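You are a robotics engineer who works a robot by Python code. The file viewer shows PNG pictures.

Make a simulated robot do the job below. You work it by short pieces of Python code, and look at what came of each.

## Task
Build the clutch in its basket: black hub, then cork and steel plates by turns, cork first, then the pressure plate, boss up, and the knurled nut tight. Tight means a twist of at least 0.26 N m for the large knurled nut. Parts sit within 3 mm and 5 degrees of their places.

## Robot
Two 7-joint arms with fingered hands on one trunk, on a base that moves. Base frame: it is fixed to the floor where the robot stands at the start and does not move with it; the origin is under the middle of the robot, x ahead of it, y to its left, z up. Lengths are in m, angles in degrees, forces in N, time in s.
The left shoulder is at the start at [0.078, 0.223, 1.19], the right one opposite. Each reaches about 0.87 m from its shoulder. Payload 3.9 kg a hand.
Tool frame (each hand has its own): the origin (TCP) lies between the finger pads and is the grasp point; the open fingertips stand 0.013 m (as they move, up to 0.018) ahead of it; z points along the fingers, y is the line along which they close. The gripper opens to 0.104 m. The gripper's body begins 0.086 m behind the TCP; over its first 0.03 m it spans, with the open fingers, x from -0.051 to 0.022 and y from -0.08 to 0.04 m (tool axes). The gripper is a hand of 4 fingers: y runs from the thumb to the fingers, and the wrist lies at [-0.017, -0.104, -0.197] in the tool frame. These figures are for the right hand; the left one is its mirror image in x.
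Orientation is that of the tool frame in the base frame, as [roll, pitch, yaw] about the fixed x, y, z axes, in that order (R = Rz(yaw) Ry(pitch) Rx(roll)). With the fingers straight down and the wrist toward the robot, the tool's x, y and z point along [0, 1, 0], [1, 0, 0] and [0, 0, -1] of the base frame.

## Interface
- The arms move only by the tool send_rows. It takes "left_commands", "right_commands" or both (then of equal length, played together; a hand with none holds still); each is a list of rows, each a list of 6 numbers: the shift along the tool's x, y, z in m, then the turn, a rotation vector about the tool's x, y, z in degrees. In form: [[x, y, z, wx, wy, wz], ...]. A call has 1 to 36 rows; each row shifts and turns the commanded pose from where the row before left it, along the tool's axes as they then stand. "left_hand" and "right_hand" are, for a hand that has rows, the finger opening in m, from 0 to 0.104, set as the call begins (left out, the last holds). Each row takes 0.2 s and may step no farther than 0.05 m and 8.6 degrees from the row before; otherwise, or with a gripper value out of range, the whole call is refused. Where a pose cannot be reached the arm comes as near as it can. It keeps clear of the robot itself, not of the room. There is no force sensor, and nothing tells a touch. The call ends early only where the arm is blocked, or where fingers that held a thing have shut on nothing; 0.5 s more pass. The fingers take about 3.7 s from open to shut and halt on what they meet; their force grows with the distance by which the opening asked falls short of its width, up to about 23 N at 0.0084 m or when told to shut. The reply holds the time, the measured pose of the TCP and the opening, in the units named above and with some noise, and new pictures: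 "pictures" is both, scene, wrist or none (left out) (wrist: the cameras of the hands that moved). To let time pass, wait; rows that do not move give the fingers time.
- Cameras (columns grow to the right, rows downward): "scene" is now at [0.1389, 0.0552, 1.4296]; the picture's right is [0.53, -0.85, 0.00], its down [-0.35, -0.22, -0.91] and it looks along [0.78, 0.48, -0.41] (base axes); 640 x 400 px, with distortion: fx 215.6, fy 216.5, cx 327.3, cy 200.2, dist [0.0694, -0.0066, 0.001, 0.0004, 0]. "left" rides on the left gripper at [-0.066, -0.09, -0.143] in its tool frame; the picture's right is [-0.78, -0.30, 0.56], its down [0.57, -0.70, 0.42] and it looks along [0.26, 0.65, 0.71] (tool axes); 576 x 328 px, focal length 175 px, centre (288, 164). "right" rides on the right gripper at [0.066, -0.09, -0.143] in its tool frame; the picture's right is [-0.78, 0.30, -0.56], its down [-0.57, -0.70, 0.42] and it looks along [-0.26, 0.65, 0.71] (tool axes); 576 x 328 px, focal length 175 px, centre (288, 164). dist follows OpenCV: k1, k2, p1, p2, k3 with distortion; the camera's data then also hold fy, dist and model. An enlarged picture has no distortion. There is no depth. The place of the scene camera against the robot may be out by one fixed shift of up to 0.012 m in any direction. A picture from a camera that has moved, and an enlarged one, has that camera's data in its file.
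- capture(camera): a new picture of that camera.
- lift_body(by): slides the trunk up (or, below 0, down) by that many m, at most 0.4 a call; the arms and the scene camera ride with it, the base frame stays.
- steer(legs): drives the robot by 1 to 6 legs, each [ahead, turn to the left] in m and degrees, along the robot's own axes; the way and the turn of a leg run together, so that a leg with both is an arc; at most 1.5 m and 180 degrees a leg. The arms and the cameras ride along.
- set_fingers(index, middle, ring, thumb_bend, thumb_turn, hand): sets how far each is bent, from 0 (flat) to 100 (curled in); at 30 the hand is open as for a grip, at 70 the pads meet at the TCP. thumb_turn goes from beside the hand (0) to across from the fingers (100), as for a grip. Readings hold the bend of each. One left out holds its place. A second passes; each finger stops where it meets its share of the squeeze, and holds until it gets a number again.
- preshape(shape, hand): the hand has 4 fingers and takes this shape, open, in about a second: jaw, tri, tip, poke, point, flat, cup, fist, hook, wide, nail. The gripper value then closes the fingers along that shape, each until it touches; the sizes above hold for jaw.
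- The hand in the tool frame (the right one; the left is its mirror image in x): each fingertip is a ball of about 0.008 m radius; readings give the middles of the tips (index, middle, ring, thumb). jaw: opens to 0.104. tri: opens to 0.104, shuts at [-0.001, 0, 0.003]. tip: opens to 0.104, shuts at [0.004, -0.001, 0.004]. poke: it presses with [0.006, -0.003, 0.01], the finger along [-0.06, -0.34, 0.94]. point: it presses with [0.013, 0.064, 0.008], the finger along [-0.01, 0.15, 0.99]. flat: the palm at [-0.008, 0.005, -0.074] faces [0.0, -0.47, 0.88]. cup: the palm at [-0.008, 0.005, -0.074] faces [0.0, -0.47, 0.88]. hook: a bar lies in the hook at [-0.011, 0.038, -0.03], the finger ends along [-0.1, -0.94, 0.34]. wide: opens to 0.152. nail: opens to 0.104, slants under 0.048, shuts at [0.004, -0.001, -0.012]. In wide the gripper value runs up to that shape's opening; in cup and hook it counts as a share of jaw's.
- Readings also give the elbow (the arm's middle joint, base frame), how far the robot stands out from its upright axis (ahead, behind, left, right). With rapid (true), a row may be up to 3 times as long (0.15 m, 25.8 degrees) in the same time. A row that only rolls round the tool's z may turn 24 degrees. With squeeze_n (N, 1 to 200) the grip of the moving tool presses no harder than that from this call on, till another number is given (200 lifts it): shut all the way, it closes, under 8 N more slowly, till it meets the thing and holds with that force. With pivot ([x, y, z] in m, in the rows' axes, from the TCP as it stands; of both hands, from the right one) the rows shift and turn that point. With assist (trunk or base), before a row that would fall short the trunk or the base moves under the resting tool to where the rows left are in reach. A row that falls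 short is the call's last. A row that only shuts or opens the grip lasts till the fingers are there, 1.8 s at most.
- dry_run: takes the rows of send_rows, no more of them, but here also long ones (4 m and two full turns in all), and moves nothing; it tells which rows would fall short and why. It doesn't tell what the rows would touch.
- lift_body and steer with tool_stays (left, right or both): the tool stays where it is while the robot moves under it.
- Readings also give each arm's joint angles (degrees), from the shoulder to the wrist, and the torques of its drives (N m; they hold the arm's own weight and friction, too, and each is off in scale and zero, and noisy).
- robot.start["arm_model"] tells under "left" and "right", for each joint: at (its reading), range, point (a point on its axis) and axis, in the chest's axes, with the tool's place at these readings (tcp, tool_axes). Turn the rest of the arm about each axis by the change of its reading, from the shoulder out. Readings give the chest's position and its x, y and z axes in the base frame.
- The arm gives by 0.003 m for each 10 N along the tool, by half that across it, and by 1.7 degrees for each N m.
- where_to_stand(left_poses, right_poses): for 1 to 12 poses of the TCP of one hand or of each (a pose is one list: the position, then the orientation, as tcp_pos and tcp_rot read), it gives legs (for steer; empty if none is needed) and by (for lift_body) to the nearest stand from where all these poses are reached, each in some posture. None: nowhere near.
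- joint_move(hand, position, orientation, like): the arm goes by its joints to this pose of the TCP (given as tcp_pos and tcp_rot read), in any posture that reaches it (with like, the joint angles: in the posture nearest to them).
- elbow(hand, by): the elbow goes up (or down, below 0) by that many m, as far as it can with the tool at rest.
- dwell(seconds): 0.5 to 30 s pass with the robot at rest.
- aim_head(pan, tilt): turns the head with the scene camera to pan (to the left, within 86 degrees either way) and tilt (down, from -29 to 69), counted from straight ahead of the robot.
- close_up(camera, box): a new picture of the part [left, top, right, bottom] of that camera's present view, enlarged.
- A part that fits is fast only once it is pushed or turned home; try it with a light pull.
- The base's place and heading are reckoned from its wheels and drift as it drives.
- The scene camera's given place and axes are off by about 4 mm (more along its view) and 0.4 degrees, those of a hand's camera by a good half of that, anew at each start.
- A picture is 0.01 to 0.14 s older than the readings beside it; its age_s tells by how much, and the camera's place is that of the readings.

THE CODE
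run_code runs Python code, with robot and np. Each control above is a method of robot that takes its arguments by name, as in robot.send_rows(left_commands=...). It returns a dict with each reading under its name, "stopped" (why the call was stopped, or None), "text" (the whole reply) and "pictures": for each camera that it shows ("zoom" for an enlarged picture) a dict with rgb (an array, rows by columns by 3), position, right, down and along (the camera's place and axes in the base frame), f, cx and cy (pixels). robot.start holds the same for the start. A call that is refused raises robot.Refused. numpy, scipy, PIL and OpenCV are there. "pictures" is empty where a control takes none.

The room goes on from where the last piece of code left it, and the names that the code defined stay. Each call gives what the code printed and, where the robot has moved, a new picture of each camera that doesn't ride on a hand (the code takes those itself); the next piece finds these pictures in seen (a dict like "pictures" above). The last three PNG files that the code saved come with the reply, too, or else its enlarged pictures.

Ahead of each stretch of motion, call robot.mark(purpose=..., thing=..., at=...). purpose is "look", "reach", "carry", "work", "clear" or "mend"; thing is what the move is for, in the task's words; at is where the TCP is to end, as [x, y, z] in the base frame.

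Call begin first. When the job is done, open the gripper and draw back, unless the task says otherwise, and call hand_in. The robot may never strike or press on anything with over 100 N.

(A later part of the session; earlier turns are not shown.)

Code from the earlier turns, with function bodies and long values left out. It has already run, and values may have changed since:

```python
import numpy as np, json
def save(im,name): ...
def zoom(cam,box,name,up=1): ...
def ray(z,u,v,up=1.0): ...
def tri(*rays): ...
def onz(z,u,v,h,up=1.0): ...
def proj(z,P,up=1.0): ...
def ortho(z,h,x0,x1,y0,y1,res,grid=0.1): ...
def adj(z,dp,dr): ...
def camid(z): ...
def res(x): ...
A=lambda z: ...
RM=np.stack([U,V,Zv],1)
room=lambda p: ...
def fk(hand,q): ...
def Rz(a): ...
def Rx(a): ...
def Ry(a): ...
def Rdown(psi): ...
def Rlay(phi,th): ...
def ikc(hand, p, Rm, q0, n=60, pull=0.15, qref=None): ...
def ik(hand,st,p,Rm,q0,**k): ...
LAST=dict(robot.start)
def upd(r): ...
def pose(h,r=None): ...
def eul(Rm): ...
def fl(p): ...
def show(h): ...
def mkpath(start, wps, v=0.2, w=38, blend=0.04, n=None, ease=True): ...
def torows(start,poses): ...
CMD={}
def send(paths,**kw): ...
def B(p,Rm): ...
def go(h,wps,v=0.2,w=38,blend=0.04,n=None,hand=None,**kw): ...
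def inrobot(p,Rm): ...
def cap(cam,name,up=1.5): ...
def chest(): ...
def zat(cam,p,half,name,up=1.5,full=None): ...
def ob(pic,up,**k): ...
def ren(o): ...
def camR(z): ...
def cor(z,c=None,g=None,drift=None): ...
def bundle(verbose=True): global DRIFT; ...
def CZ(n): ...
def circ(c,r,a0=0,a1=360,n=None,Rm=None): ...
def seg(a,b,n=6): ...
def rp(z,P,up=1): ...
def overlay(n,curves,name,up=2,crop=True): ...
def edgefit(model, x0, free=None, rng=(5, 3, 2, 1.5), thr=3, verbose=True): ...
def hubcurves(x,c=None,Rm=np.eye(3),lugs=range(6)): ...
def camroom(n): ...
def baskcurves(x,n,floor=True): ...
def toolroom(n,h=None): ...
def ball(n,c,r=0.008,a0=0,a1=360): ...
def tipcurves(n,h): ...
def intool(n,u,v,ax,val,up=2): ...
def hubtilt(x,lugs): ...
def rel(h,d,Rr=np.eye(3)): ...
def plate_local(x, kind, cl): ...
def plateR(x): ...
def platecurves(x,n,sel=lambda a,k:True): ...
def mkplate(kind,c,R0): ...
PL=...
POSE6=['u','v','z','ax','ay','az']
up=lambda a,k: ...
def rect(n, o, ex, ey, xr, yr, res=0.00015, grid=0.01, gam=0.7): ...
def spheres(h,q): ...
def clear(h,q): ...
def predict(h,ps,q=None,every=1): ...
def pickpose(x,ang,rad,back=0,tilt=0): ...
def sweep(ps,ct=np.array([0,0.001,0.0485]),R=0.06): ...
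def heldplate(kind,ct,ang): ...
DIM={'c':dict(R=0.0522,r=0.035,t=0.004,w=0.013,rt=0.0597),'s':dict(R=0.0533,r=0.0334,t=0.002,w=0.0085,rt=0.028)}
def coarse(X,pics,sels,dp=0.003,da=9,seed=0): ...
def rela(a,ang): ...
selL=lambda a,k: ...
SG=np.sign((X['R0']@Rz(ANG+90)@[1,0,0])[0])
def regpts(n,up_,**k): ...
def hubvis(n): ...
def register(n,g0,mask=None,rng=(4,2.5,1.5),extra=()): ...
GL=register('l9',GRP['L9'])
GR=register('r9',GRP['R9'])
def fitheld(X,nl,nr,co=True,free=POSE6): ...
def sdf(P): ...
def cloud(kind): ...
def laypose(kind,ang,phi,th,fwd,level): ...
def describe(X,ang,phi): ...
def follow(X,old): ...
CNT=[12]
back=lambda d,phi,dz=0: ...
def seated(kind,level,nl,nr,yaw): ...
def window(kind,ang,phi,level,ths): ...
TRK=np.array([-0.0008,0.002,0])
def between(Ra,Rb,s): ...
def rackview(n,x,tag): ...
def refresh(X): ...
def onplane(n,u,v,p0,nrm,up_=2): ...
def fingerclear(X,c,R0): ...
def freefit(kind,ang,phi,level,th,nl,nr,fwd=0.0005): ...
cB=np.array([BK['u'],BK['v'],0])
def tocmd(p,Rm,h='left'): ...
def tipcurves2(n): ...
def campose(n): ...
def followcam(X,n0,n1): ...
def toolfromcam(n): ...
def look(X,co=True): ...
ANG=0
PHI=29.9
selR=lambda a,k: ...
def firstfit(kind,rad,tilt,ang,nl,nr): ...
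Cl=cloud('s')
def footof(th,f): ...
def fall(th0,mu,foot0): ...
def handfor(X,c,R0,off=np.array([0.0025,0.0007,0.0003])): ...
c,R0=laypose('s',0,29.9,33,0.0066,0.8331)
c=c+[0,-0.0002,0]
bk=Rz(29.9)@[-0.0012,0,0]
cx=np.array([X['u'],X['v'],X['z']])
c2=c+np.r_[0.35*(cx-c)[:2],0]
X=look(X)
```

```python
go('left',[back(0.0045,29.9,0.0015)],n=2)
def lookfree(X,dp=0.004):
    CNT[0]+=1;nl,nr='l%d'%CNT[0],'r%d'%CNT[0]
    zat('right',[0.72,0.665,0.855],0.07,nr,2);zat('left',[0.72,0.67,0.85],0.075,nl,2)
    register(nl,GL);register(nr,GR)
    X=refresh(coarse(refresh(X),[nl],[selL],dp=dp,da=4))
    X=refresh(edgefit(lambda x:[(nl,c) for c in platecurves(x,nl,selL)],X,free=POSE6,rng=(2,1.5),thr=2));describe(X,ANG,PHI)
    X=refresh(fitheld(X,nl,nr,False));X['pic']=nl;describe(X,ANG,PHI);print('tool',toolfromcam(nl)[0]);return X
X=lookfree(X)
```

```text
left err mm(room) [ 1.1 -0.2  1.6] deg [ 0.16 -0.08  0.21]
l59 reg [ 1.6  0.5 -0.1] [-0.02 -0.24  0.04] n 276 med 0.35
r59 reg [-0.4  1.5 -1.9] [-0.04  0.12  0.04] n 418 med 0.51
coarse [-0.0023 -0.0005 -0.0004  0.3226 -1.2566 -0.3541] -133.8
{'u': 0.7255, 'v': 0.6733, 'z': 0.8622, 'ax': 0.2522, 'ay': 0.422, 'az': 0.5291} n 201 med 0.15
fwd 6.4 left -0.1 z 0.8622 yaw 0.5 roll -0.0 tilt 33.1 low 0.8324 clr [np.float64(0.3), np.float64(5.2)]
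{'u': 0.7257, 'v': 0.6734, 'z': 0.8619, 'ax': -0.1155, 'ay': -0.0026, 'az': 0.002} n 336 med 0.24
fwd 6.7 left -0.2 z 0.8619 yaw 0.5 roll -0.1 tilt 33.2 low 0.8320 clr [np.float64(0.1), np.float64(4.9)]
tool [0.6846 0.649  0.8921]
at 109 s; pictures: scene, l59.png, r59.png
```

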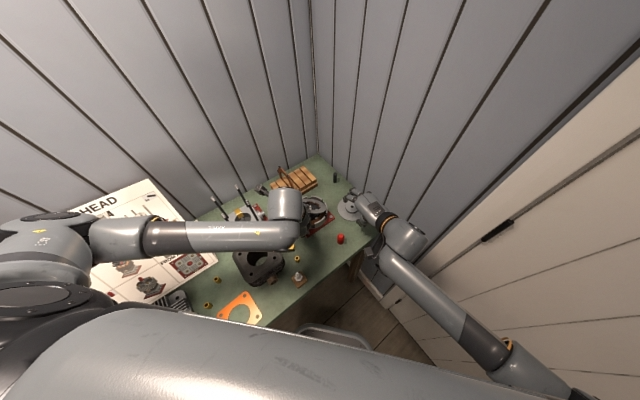

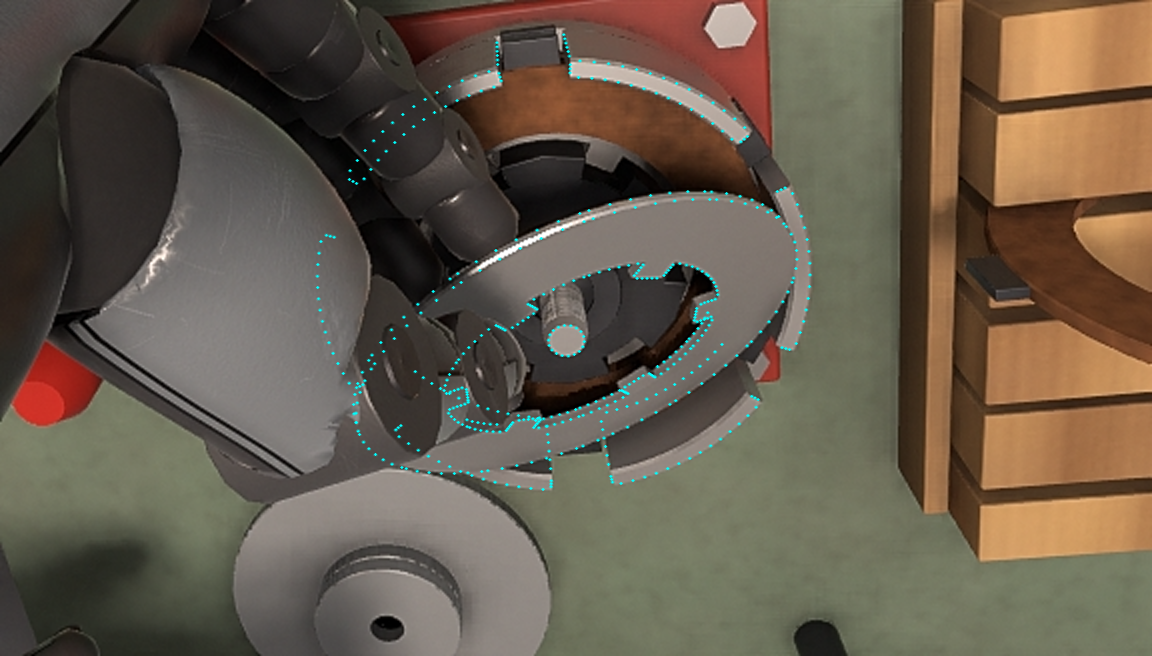

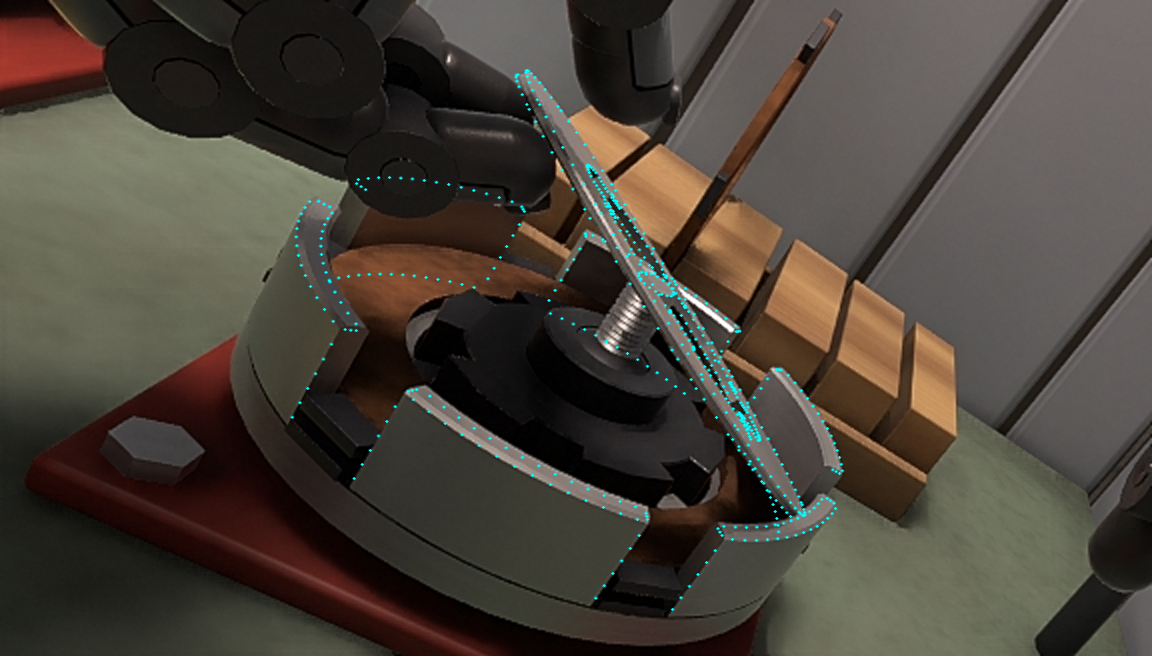

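```python
go('left',[back(0.028,29.9,0.002)],n=4)
zat('right',[0.72,0.665,0.845],0.06,'r60',2);zat('left',[0.72,0.67,0.84],0.065,'l60',2)
register('l60',GL);register('r60',GR);Y=freefit('s',0,29.9,0.833,2,'l60','r60',0)
```

```text
left err mm(room) [ 0.6 -1.9  1.2] deg [ 0.16 -0.08  0.21]
l60 reg [ 2.6  0.2 -0.3] [-0.04 -0.26  0.05] n 385 med 0.49
r60 reg [-0.5  1.8 -1.8] [-0.09  0.07  0.04] n 395 med 0.64
coarse [-0.0011 -0.0016 -0.0037  1.2492 -1.3942  0.0116] -261.1
{'u': 0.72, 'v': 0.6695, 'z': 0.8344, 'ax': -0.7297, 'ay': -0.0155, 'az': 0.0567} n 354 med 0.26
fwd -0.2 left -0.7 z 0.8344 yaw 0.1 roll -0.3 tilt 0.5 low 0.8329 clr [np.float64(1.0), np.float64(0.2)]
[(0, 1.6), (15, 1.7), (30, 1.9), (45, 2.0), (60, 2.3), (75, 2.3), (90, 2.4), (105, 2.4), (120, 2.3), (135, 2.2), (150, 2.1), (165, 2.0), (180, 1.7), (195, 1.5), (210, 1.4), (225, 1.3), (240, 1.1), (255, 1.0), (270, 1.0), (285, 1.0), (300, 1.0), (315, 1.1), (330, 1.2), (345, 1.3)]
[(0, 0.9), (15, 0.8), (30, 0.5), (45, 0.4), (60, 0.3), (75, 0.3), (90, 0.2), (105, 0.2), (120, 0.2), (135, 0.3), (150, 0.5), (165, 0.5), (180, 0.7), (195, 0.9), (210, 0.8), (225, 1.2), (240, 1.4), (255, 1.5), (270, 1.4), (285, 1.6), (300, 1.5), (315, 1.1), (330, 1.3), (345, 1.1)]
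at 110 s; pictures: scene, l60.png, r60.png
```

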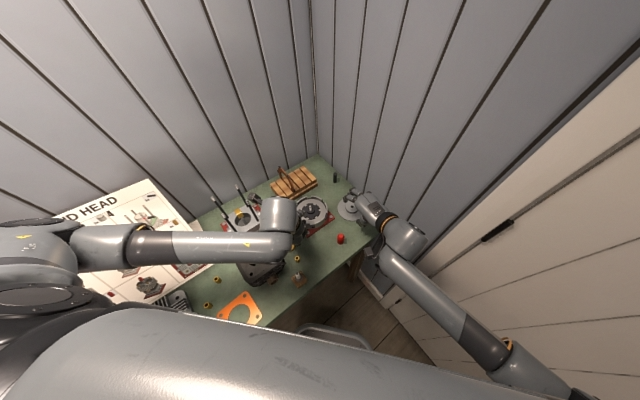

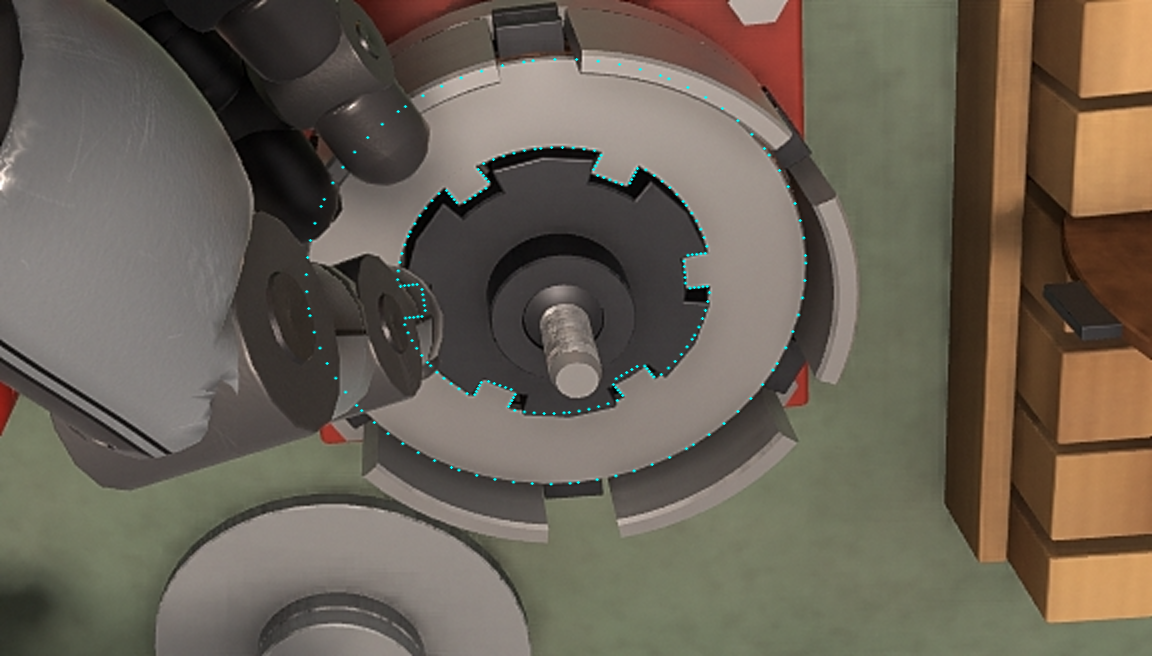

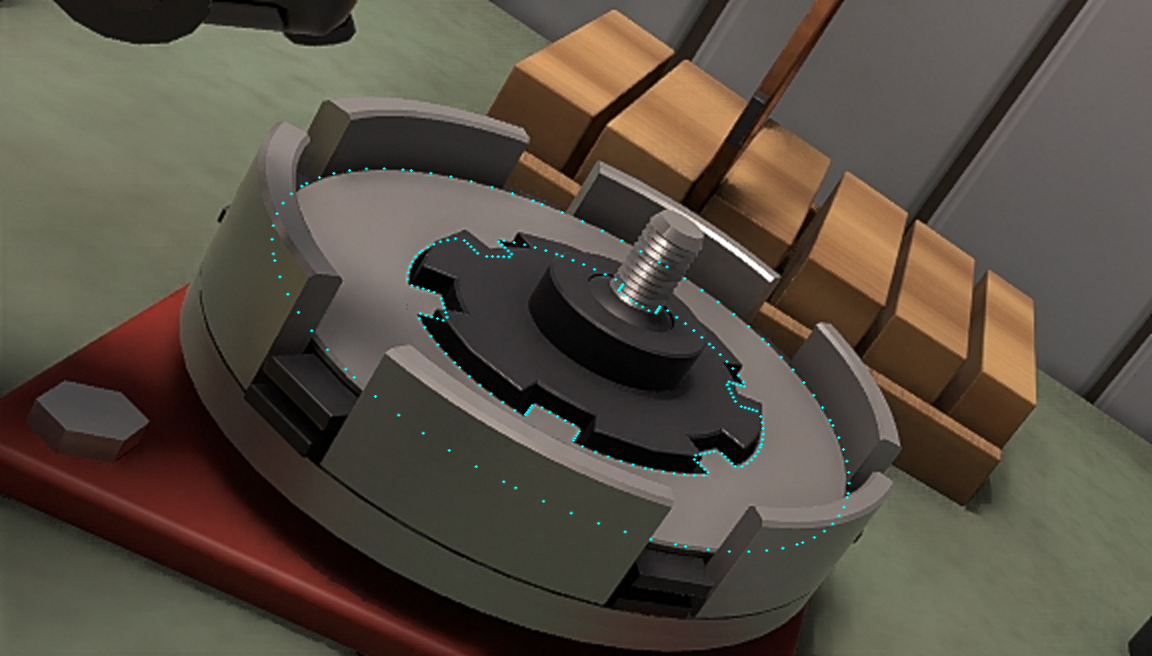

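```python
Cc=cloud('c')
for th in(34,33,32,31,30,28,26,24,22,20,16,12,9,7,5):
    sh=0.0593*(1-np.cos(np.radians(th)))+0.00195*np.sin(np.radians(th));fs=np.arange(-0.008,0.003,0.0002);m=[]
    for f in fs:
        c,R0=laypose('c',30,59.2,th,f+sh,0.8327);m.append(min(a.min() for a in sdf(Cc@R0.T+c)))
    print(th,round(sh*1000,1),(fs[np.array(m)>0][[0,-1]]*1000).round(1))
PIN=np.array([0.0003,0.002,0.0035])
PL['C1'].update(DIM['c']);PL['C1'].update(z=0.8638,v=0.819,ax=1.0)
pk=pickpose(PL['C1'],30,0.0455);pre=pickpose(PL['C1'],30,0.0455,0.026)
p,Rm=room(CMD['left'][0]),RM.T@CMD['left'][1]
ps=mkpath(CMD['left'],[B(p+[0.015,0.02,0.04],between(Rm,pk[1],0.2)),B([0.705,0.74,0.945],between(Rm,pk[1],0.9)),B(pre[0]+TRK,pre[1])],v=0.15,w=40,blend=0.035)
predict('left',ps,every=5);t=robot.dry_run(left_commands=torows(CMD['left'],ps))['text'];print(len(ps),t[:40])
if t.startswith('every'):
    robot.mark(purpose='reach',thing='cork plate',at=fl(RM@pk[0]))
    send({'left':ps},left_hand=0.014);show('left');print(LAST['left_fingertips'])
    x=rackview('C1',PL['C1'],'61');print(toolfromcam('l61')[0],pre[0])
```

```text
34 11.2 [-8.  -3.6]
33 10.6 [-8.  -3.4]
32 10.0 [-8.  -3.2]
31 9.5 [-8. -3.]
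30 8.9 [-8.  -2.8]
28 7.9 [-8. -3.]
26 6.9 [-8.  -2.4]
24 5.9 [-6.  -2.6]
22 5.0 [-3.8 -2.4]
20 4.2 [-3.4 -1.8]
16 2.8 [-2.6 -1. ]
12 1.7 [-2.  -0.2]
9 1.0 [-1.6  0.2]
7 0.7 [-1.4 -0. ]
5 0.4 [-1.2  0.4]
0 [  24.   63.  -68.  134.   25.  -73. -109.] 0.0 elbow [0.26 0.7  1.16] {'side': 0.282, 'back': 0.15, 'stud': 0.085, 'cyl': 0.037, 'poster': 0.039, 'arm': 0.145}
5 [ 17.  61. -53. 135.  29. -69. -83.] 0.0 elbow [0.25 0.68 1.14] {'side': 0.246, 'back': 0.161, 'stud': 0.091, 'cyl': 0.092, 'poster': 0.041, 'arm': 0.123}
10 [  9.  53. -41. 130.  23. -64. -55.] 0.0 elbow [0.24 0.65 1.11] {'side': 0.211, 'back': 0.194, 'stud': 0.089, 'cyl': 0.129, 'poster': 0.057, 'arm': 0.113}
15 [  4.  39. -31. 123.  13. -63. -29.] 0.0 elbow [0.26 0.6  1.06] {'side': 0.183, 'back': 0.196, 'stud': 0.093, 'cyl': 0.13, 'poster': 0.103, 'arm': 0.133}
19 [  5.  30. -24. 113.   8. -60. -15.] 0.0 elbow [0.29 0.58 1.03] {'side': 0.168, 'back': 0.133, 'stud': 0.074, 'cyl': 0.1, 'poster': 0.115, 'arm': 0.178}
20 every row is in reach
left fingertips at
left err mm(room) [ 0.2 -0.4  0.8] deg [-0.2   0.02  0.43]
left t 114.8 room [0.715  0.7817 0.9287] base [1.0072 0.3283 0.9287] [179.5, -30.8, 60.7] gap 0.0143 
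  q [5.0, 29.1, -23.9, 112.5, 7.9, -60.7, -15.3] elbow [0.29  0.579 1.032] tq [6.4, 2.96, 5.24, 9.11, -1.52, 0.75, 0.12]
[[-0.0081, 0.0149, 0.0042], [0.0105, 0.0152, 0.0042], [0.0303, -0.0071, -0.0533], [0.0011, -0.0162, 0.0028]]
{'u': 0.7178, 'v': 0.8183, 'ax': 0.5199} n 110 med 0.59
[0.7147 0.7816 0.9282] [0.7156 0.7801 0.9279]
at 115 s; pictures: scene, l61.png, r61.png
```

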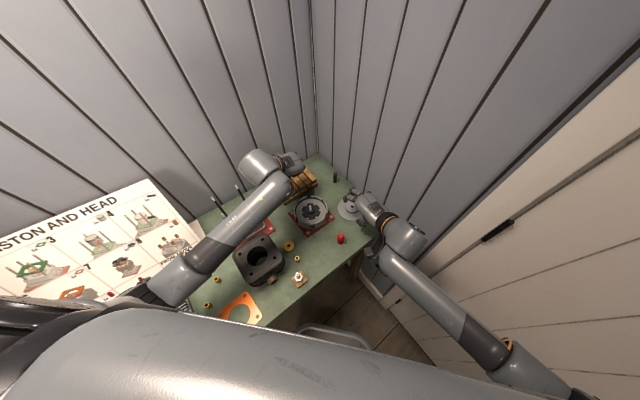

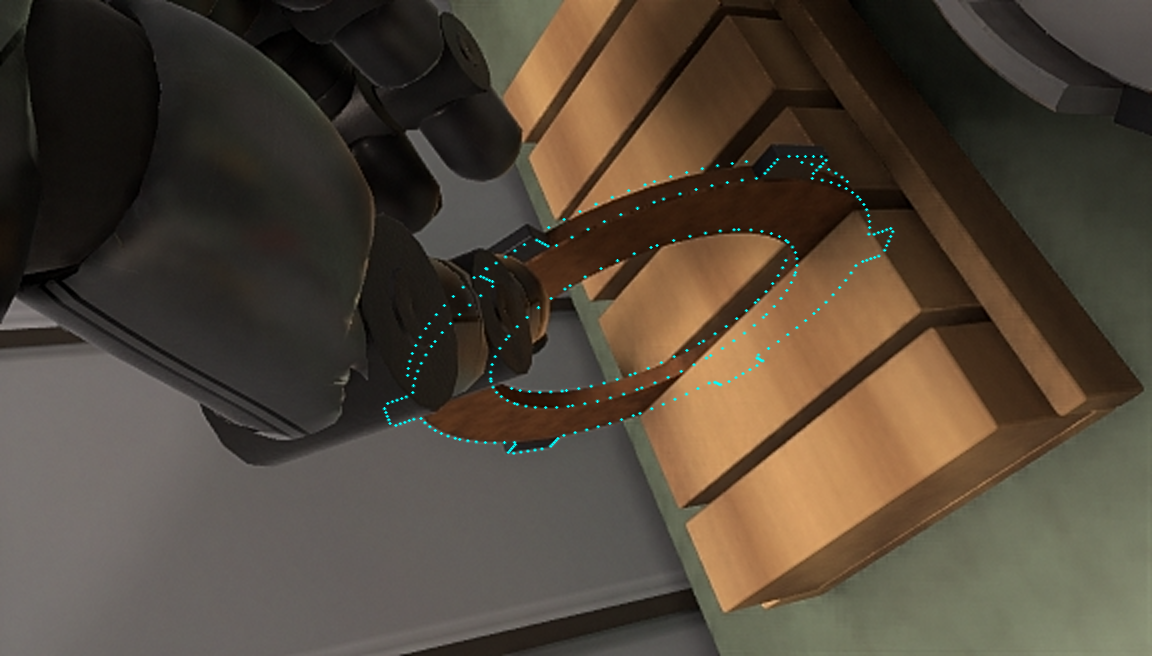

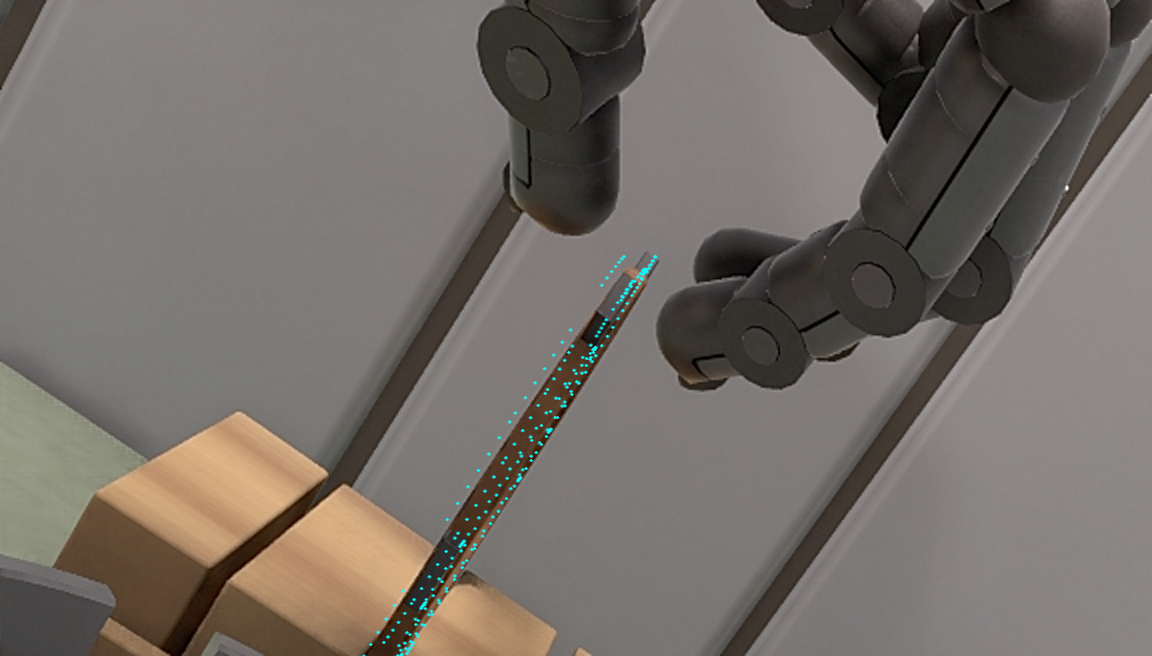

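```python
go('left',[rel('left',pk[0]-pre[0]+[0.0012,-0.0016,0.0008])],v=0.045)
go('left',[rel('left',[0,0,0])],n=1,hand=0.0,squeeze_n=22)
show('left');print(LAST['left_fingertips'])
zat('right',[0.718,0.81,0.90],0.06,'r62',1.2);zat('left',[0.718,0.815,0.885],0.065,'l62',1.2)
INRACK=[]
p,Rm=room(CMD['left'][0]),RM.T@CMD['left'][1]
lay=(np.array([0.6975,0.639,0.915]),Rlay(57.5,32))
ps2=mkpath(CMD['left'],[B(p+[0,0,0.06],Rm),B(p+[0.0,-0.085,0.075],between(Rm,lay[1],0.3)),B(*lay)],v=0.11,w=40,blend=0.025);sweep(ps2);predict('left',ps2,every=5);
```

```text
left err mm(room) [ 0.9 -0.6  1.4] deg [-0.1   0.2   0.23]
left err mm(room) [ 0.7 -0.6  1.2] deg [-0.1   0.2   0.13]
left t 117.6 room [0.717  0.7933 0.9076] base [1.0147 0.3374 0.9076] [179.7, -30.9, 60.3] gap 0.0 
  q [5.4, 29.0, -24.0, 108.2, 8.4, -56.7, -16.1] elbow [0.292 0.578 1.032] tq [7.05, 3.63, 6.52, 9.38, -1.57, 0.84, 0.1]
[[-0.0075, 0.0062, 0.0046], [0.0107, 0.0065, 0.003], [0.0296, -0.0071, -0.0594], [-0.0001, -0.008, 0.0019]]
[(89, 811), (90, 826), (93, 846), (93, 862), (85, 870), (75, 875), (68, 880), (65, 885), (65, 886), (66, 884), (69, 881), (71, 879), (73, 877), (74, 874), (74, 872), (72, 869), (66, 866), (59, 862), (55, 858), (53, 856)]
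0 [  5.  29. -24. 109.   9. -57. -16.] 0.0 elbow [0.29 0.58 1.03] {'side': 0.167, 'back': 0.121, 'stud': 0.064, 'cyl': 0.095, 'poster': 0.111, 'arm': 0.177}
5 [ 10.  36. -28. 121.  15. -71. -25.] 0.0 elbow [0.29 0.61 1.05] {'side': 0.164, 'back': 0.171, 'stud': 0.104, 'cyl': 0.129, 'poster': 0.092, 'arm': 0.155}
10 [ 17.  44. -42. 127.  22. -80. -47.] 0.0 elbow [0.3  0.65 1.08] {'side': 0.173, 'back': 0.194, 'stud': 0.109, 'cyl': 0.149, 'poster': 0.054, 'arm': 0.09}
15 [ 26.  47. -58. 127.  24. -86. -70.] 0.0 elbow [0.32 0.68 1.11] {'side': 0.2, 'back': 0.169, 'stud': 0.106, 'cyl': 0.126, 'poster': 0.033, 'arm': 0.074}
19 [ 31.  47. -69. 126.  24. -91. -84.] 0.0 elbow [0.33 0.68 1.12] {'side': 0.215, 'back': 0.161, 'stud': 0.103, 'cyl': 0.096, 'poster': 0.027, 'arm': 0.084}
at 118 s; pictures: scene, r62.png, l62.png
```

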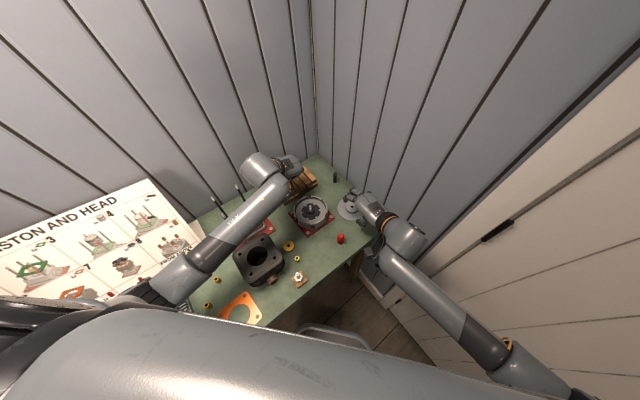

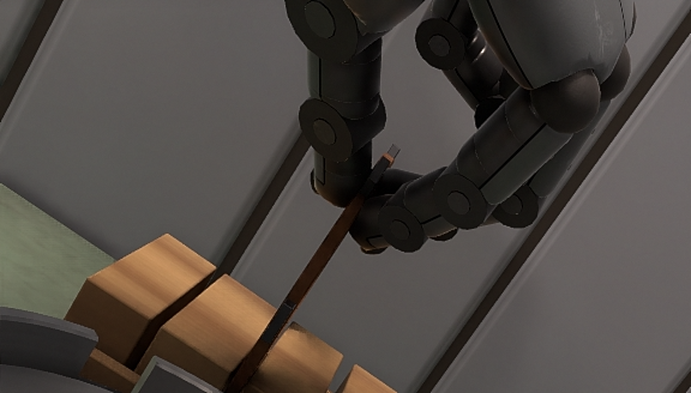

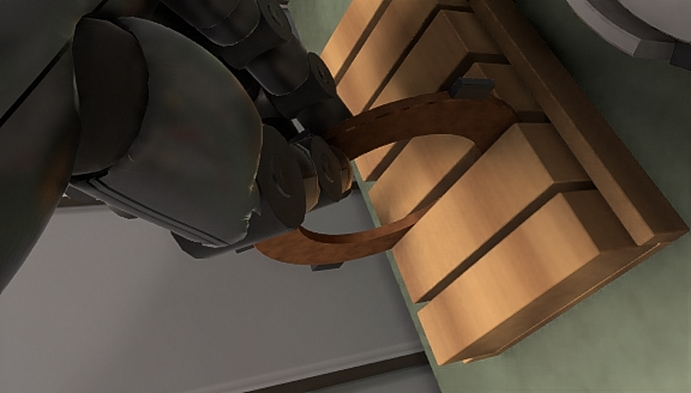

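```python
robot.mark(purpose='carry',thing='cork plate',at=fl(RM@[0.6975,0.639,0.891]))
send({'left':ps2});show('left')
ANG=30;PHI=59.2
selR=lambda a,k:75<SG*rela(a,ANG) or SG*rela(a,ANG)<-140
zat('right',[0.72,0.665,0.865],0.075,'r63',2);zat('left',[0.72,0.67,0.86],0.075,'l63',2)
register('l63',GL,rng=(6,4,2.5,1.5));register('r63',GR)
X=firstfit('c',0.046,0,30,'l63','r63');CNT[0]=63
```

```text
left err mm(room) [ 0.1 -0.9 -0.3] deg [0.14 0.03 0.2 ]
left t 122.1 room [0.6976 0.6381 0.9147] base [0.9214 0.2119 0.9147] [-121.9, 0.1, -61.8] gap 0.0 
  q [31.6, 46.8, -68.5, 125.6, 24.1, -91.0, -84.1] elbow [0.338 0.685 1.113] tq [7.36, 2.61, 8.32, 6.25, -1.66, 0.04, 0.04]
l63 reg [1.7 0.9 1.4] [-0.01 -0.27  0.09] n 279 med 0.56
r63 reg [-0.4  1.4 -2. ] [-0.02  0.11  0.05] n 414 med 0.51
coarse [-0.0001  0.0017  0.0001  2.3695 -2.5667  0.8846] -152.7
{'u': 0.7248, 'v': 0.6765, 'z': 0.8906, 'ax': 0.2196, 'ay': 0.0772, 'az': -0.0175} n 220 med 0.26
fwd 8.0 left -1.0 z 0.8906 yaw -0.5 roll -0.6 tilt 28.4 low 0.8607 clr [np.float64(13.8), np.float64(33.0)]
{'u': 0.7248, 'v': 0.6766, 'z': 0.8904, 'ax': -0.0933, 'ay': -0.1531, 'az': -0.0963} n 309 med 0.25
fwd 8.1 left -1.0 z 0.8904 yaw -0.6 roll -0.7 tilt 28.4 low 0.8604 clr [np.float64(13.7), np.float64(33.0)]
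at 122 s; pictures: scene, l63.png, r63.png
```

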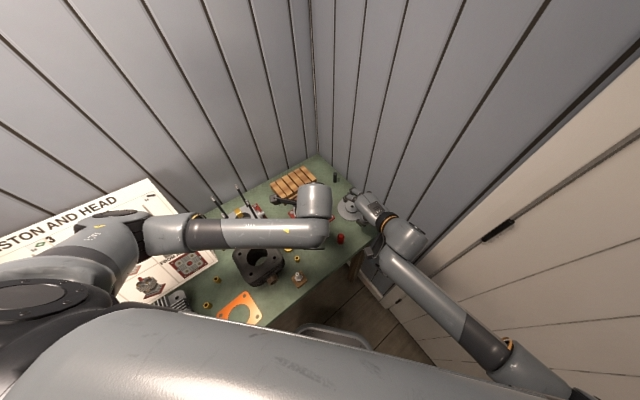

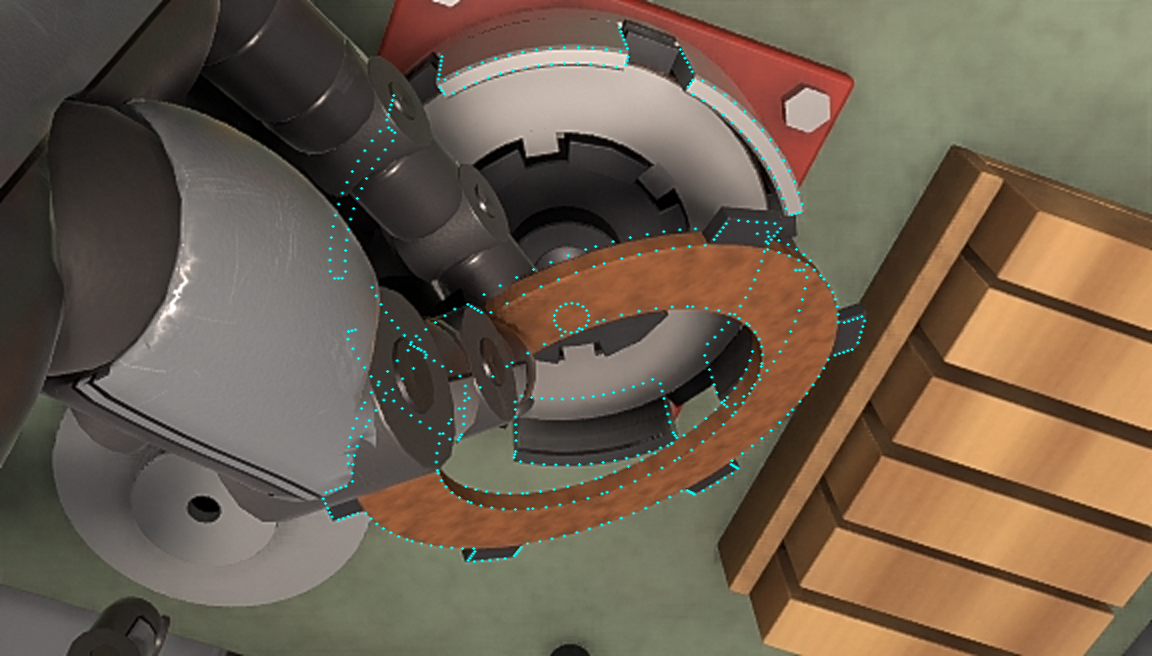

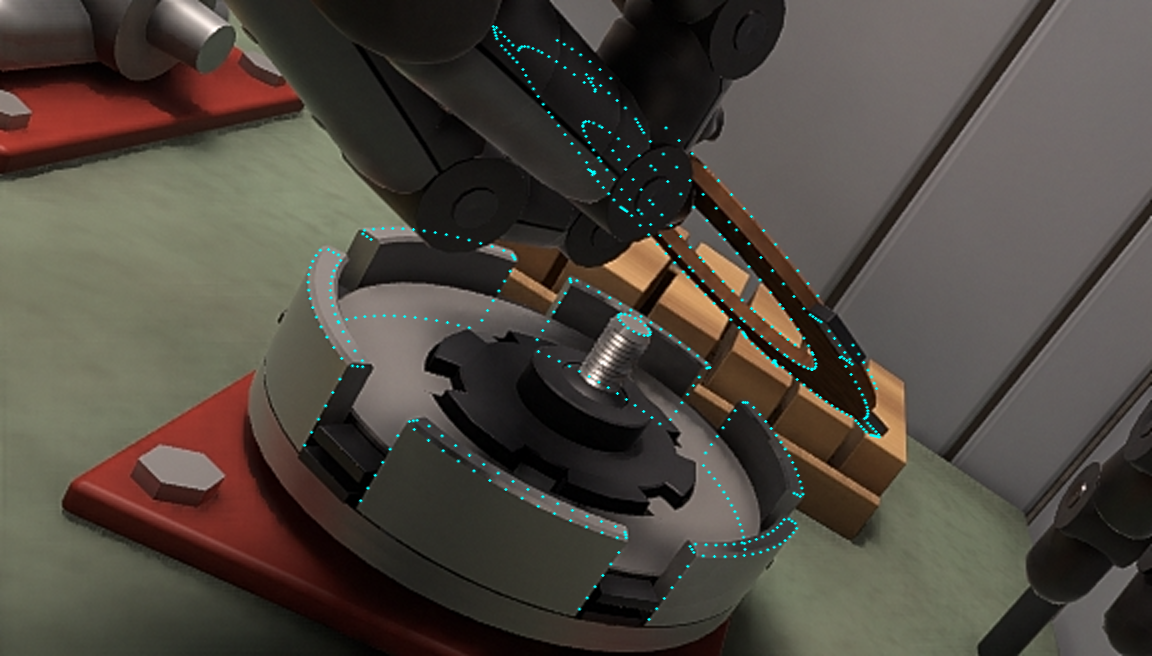

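```python
c,R0=laypose('c',30,59.2,27,0.0036,0.8333)
ov=Rz(59.2)@[0.0012,0,0]
go('left',[handfor(X,c+ov+[0,0,0.018],R0),handfor(X,c+ov+[0,0,0.006],R0)],v=0.035,w=14,blend=0.004)
X=look(X)
```

```text
left err mm(room) [ 0.8 -0.3  1.1] deg [0.04 0.   0.25]
l64 reg [1.3 2.1 0.3] [-0.01 -0.29  0.09] n 298 med 0.42
r64 reg [-0.3  1.1 -1.8] [-0.    0.15  0.03] n 349 med 0.56
coarse [ 0.0006 -0.0001 -0.0003 -0.0316  0.2224  0.4169] -161.5
{'u': 0.7227, 'v': 0.6739, 'z': 0.868, 'ax': 0.1089, 'ay': 0.0261, 'az': -0.1613} n 221 med 0.32
fwd 4.7 left -0.6 z 0.8680 yaw 0.2 roll 0.2 tilt 27.2 low 0.8391 clr [np.float64(0.6), np.float64(11.8)]
{'u': 0.7226, 'v': 0.6738, 'z': 0.8682, 'ax': 0.0407, 'ay': -0.0027, 'az': 0.0363} n 300 med 0.35
fwd 4.5 left -0.5 z 0.8682 yaw 0.2 roll 0.2 tilt 27.2 low 0.8394 clr [np.float64(0.8), np.float64(12.0)]
tool [0.6988 0.634  0.8918] [0.6961 0.6355 0.8926]
at 124 s; pictures: scene, l64.png, r64.png
```

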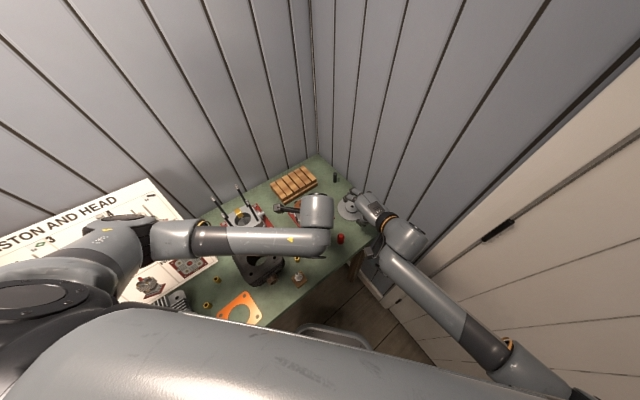

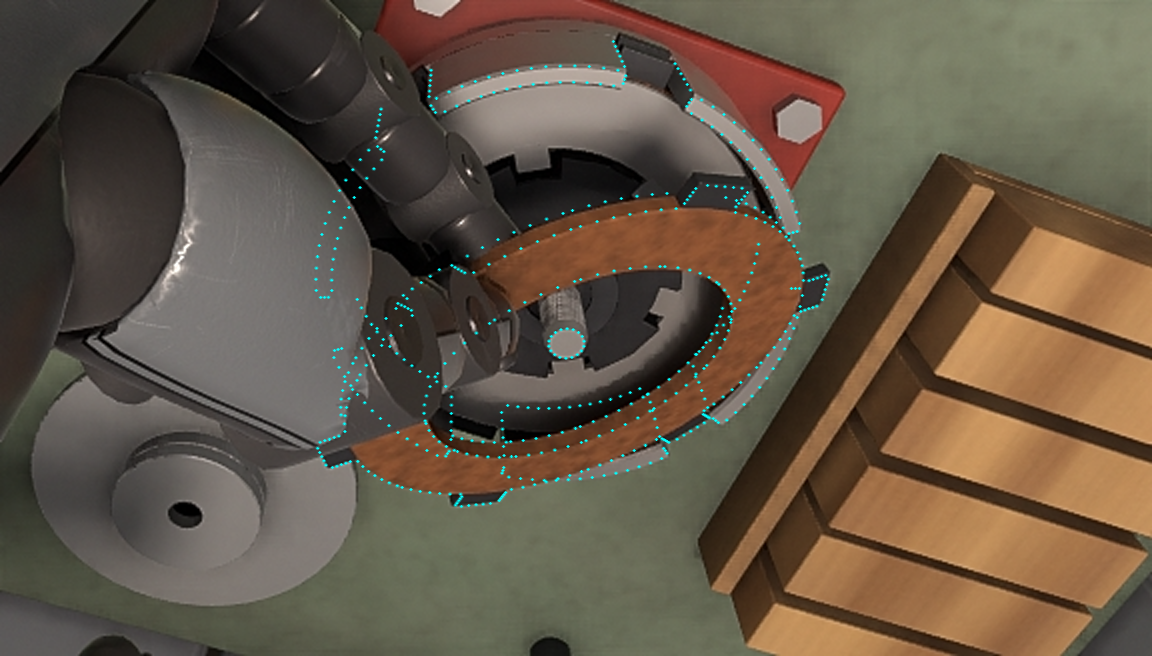

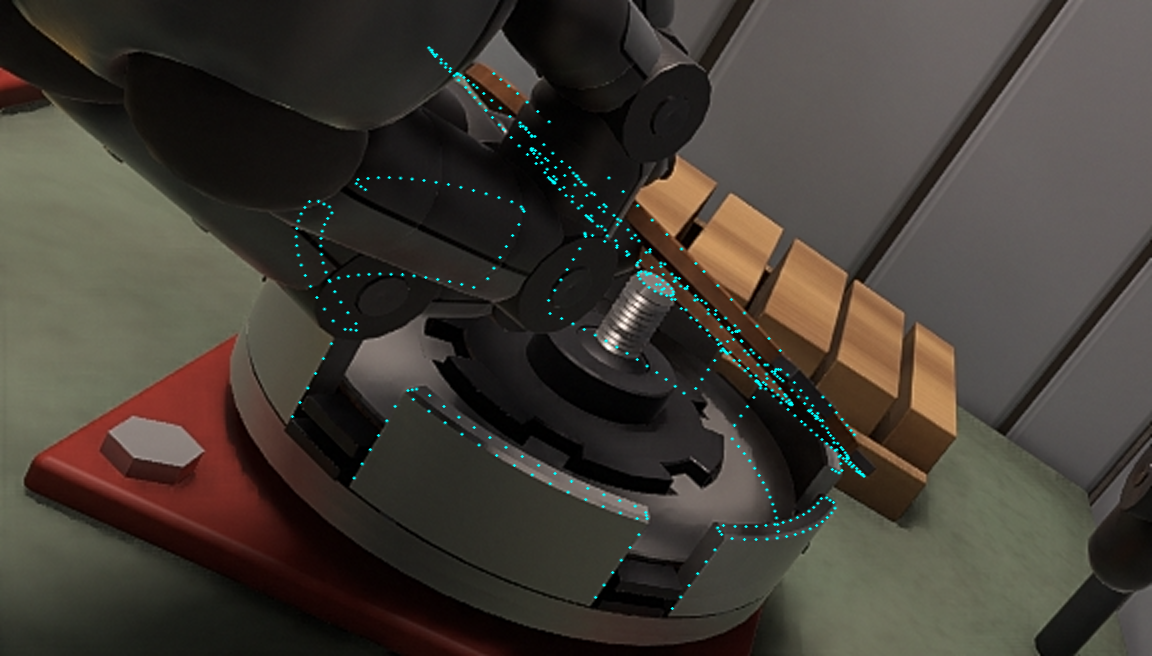

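```python
cx=np.array([X['u'],X['v'],X['z']]);c2=c+np.r_[0.2*(cx-c)[:2],0]
go('left',[handfor(X,c2,R0)],v=0.018,w=10)
X=look(X)
d=Rz(-59.2)@(np.array([X['u'],X['v'],0])-cB)
if 0.002<d[0]<0.0046 and abs(d[1])<0.0008:
    robot.mark(purpose='clear',thing='cork plate',at=fl(back(0.033,59.2)[0]))
    upd(robot.set_fingers(index=69,middle=69,thumb_bend=61,hand='left'));print(LAST['left_fingertips'])
    X=look(X)
```

```text
left err mm(room) [ 1.1 -0.4  1.3] deg [-0.11  0.43  0.36]
l65 reg [3.  0.9 0.2] [-0.01 -0.27  0.07] n 337 med 0.4
r65 reg [-0.4  1.5 -2. ] [-0.03  0.12  0.05] n 322 med 0.64
coarse [ 0.0002  0.0005 -0.0002 -0.037   0.2175  0.2614] -161.2
{'u': 0.7209, 'v': 0.6736, 'z': 0.8614, 'ax': -0.0107, 'ay': -0.143, 'az': -0.2211} n 219 med 0.25
fwd 3.4 left 0.8 z 0.8614 yaw 0.3 roll 0.3 tilt 27.2 low 0.8325 clr [np.float64(-0.1), np.float64(5.1)]
{'u': 0.7204, 'v': 0.6731, 'z': 0.8621, 'ax': 0.094, 'ay': 0.1292, 'az': 0.0496} n 294 med 0.28
fwd 2.8 left 1.0 z 0.8621 yaw 0.4 roll 0.4 tilt 27.2 low 0.8332 clr [np.float64(-0.4), np.float64(5.7)]
tool [0.6956 0.6346 0.8852] [0.6955 0.635  0.8864]
at 125 s; pictures: scene, l65.png, r65.png
```

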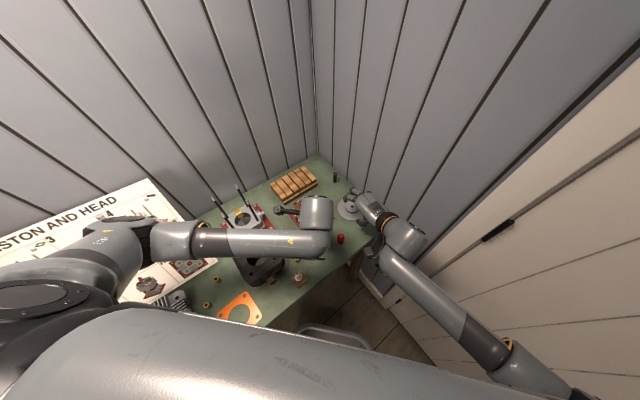

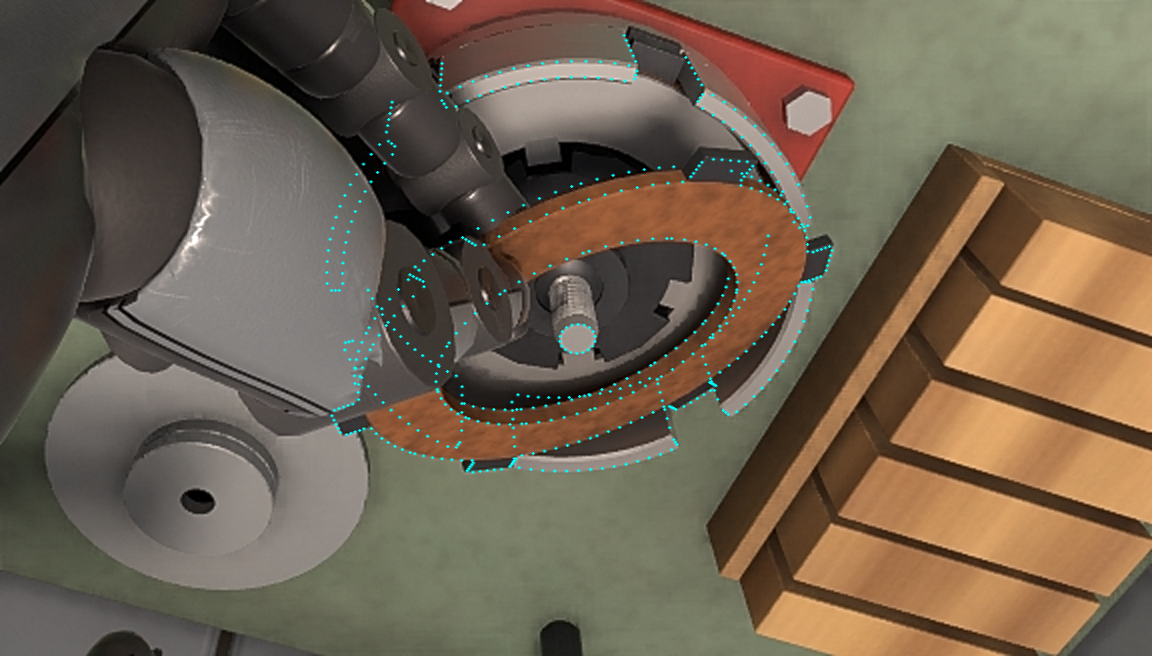

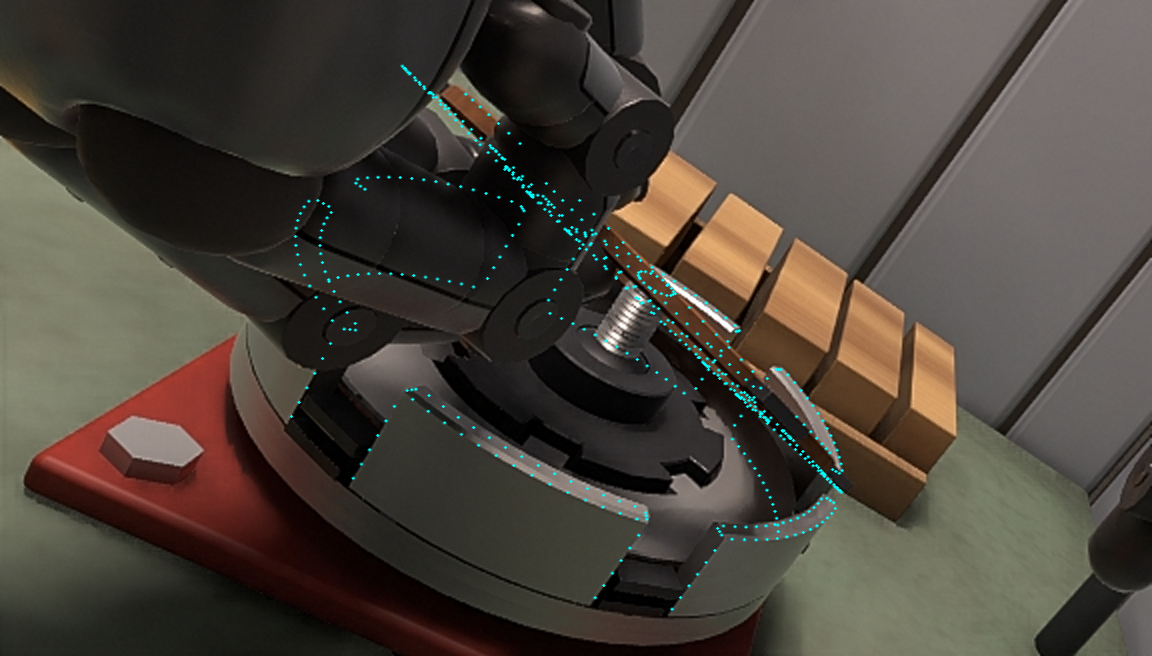

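```python
go('left',[rel('left',Rz(59.2)@[0.0002,-0.0003,0])],n=1)
X=look(X)
d=Rz(-59.2)@(np.array([X['u'],X['v'],0])-cB)
if 0.002<d[0]<0.0046 and abs(d[1])<0.0007:
    robot.mark(purpose='clear',thing='cork plate',at=fl(back(0.033,59.2)[0]))
    upd(robot.set_fingers(index=69,middle=69,thumb_bend=61,hand='left'));print(LAST['left_fingertips'])
    X=look(X)
```

```text
left err mm(room) [ 0.7 -0.6  1.4] deg [-0.11  0.43  0.46]
l66 reg [3.  0.8 0.1] [-0.02 -0.27  0.07] n 334 med 0.35
r66 reg [-0.3  1.4 -1.9] [-0.02  0.11  0.05] n 322 med 0.63
coarse [ 0.0007  0.0006 -0.001  -0.0995 -0.0205  0.2424] -161.1
{'u': 0.7208, 'v': 0.6734, 'z': 0.8613, 'ax': 0.0484, 'ay': -0.0507, 'az': -0.1919} n 219 med 0.27
fwd 3.3 left 0.8 z 0.8613 yaw 0.4 roll 0.3 tilt 27.2 low 0.8324 clr [np.float64(-0.2), np.float64(5.0)]
{'u': 0.7206, 'v': 0.6732, 'z': 0.8617, 'ax': 0.0801, 'ay': 0.038, 'az': 0.0533} n 294 med 0.25
fwd 2.9 left 0.9 z 0.8617 yaw 0.4 roll 0.4 tilt 27.2 low 0.8328 clr [np.float64(-0.4), np.float64(5.3)]
tool [0.6956 0.6346 0.8852] [0.6954 0.6349 0.8865]
at 125 s; pictures: scene, l66.png, r66.png
```

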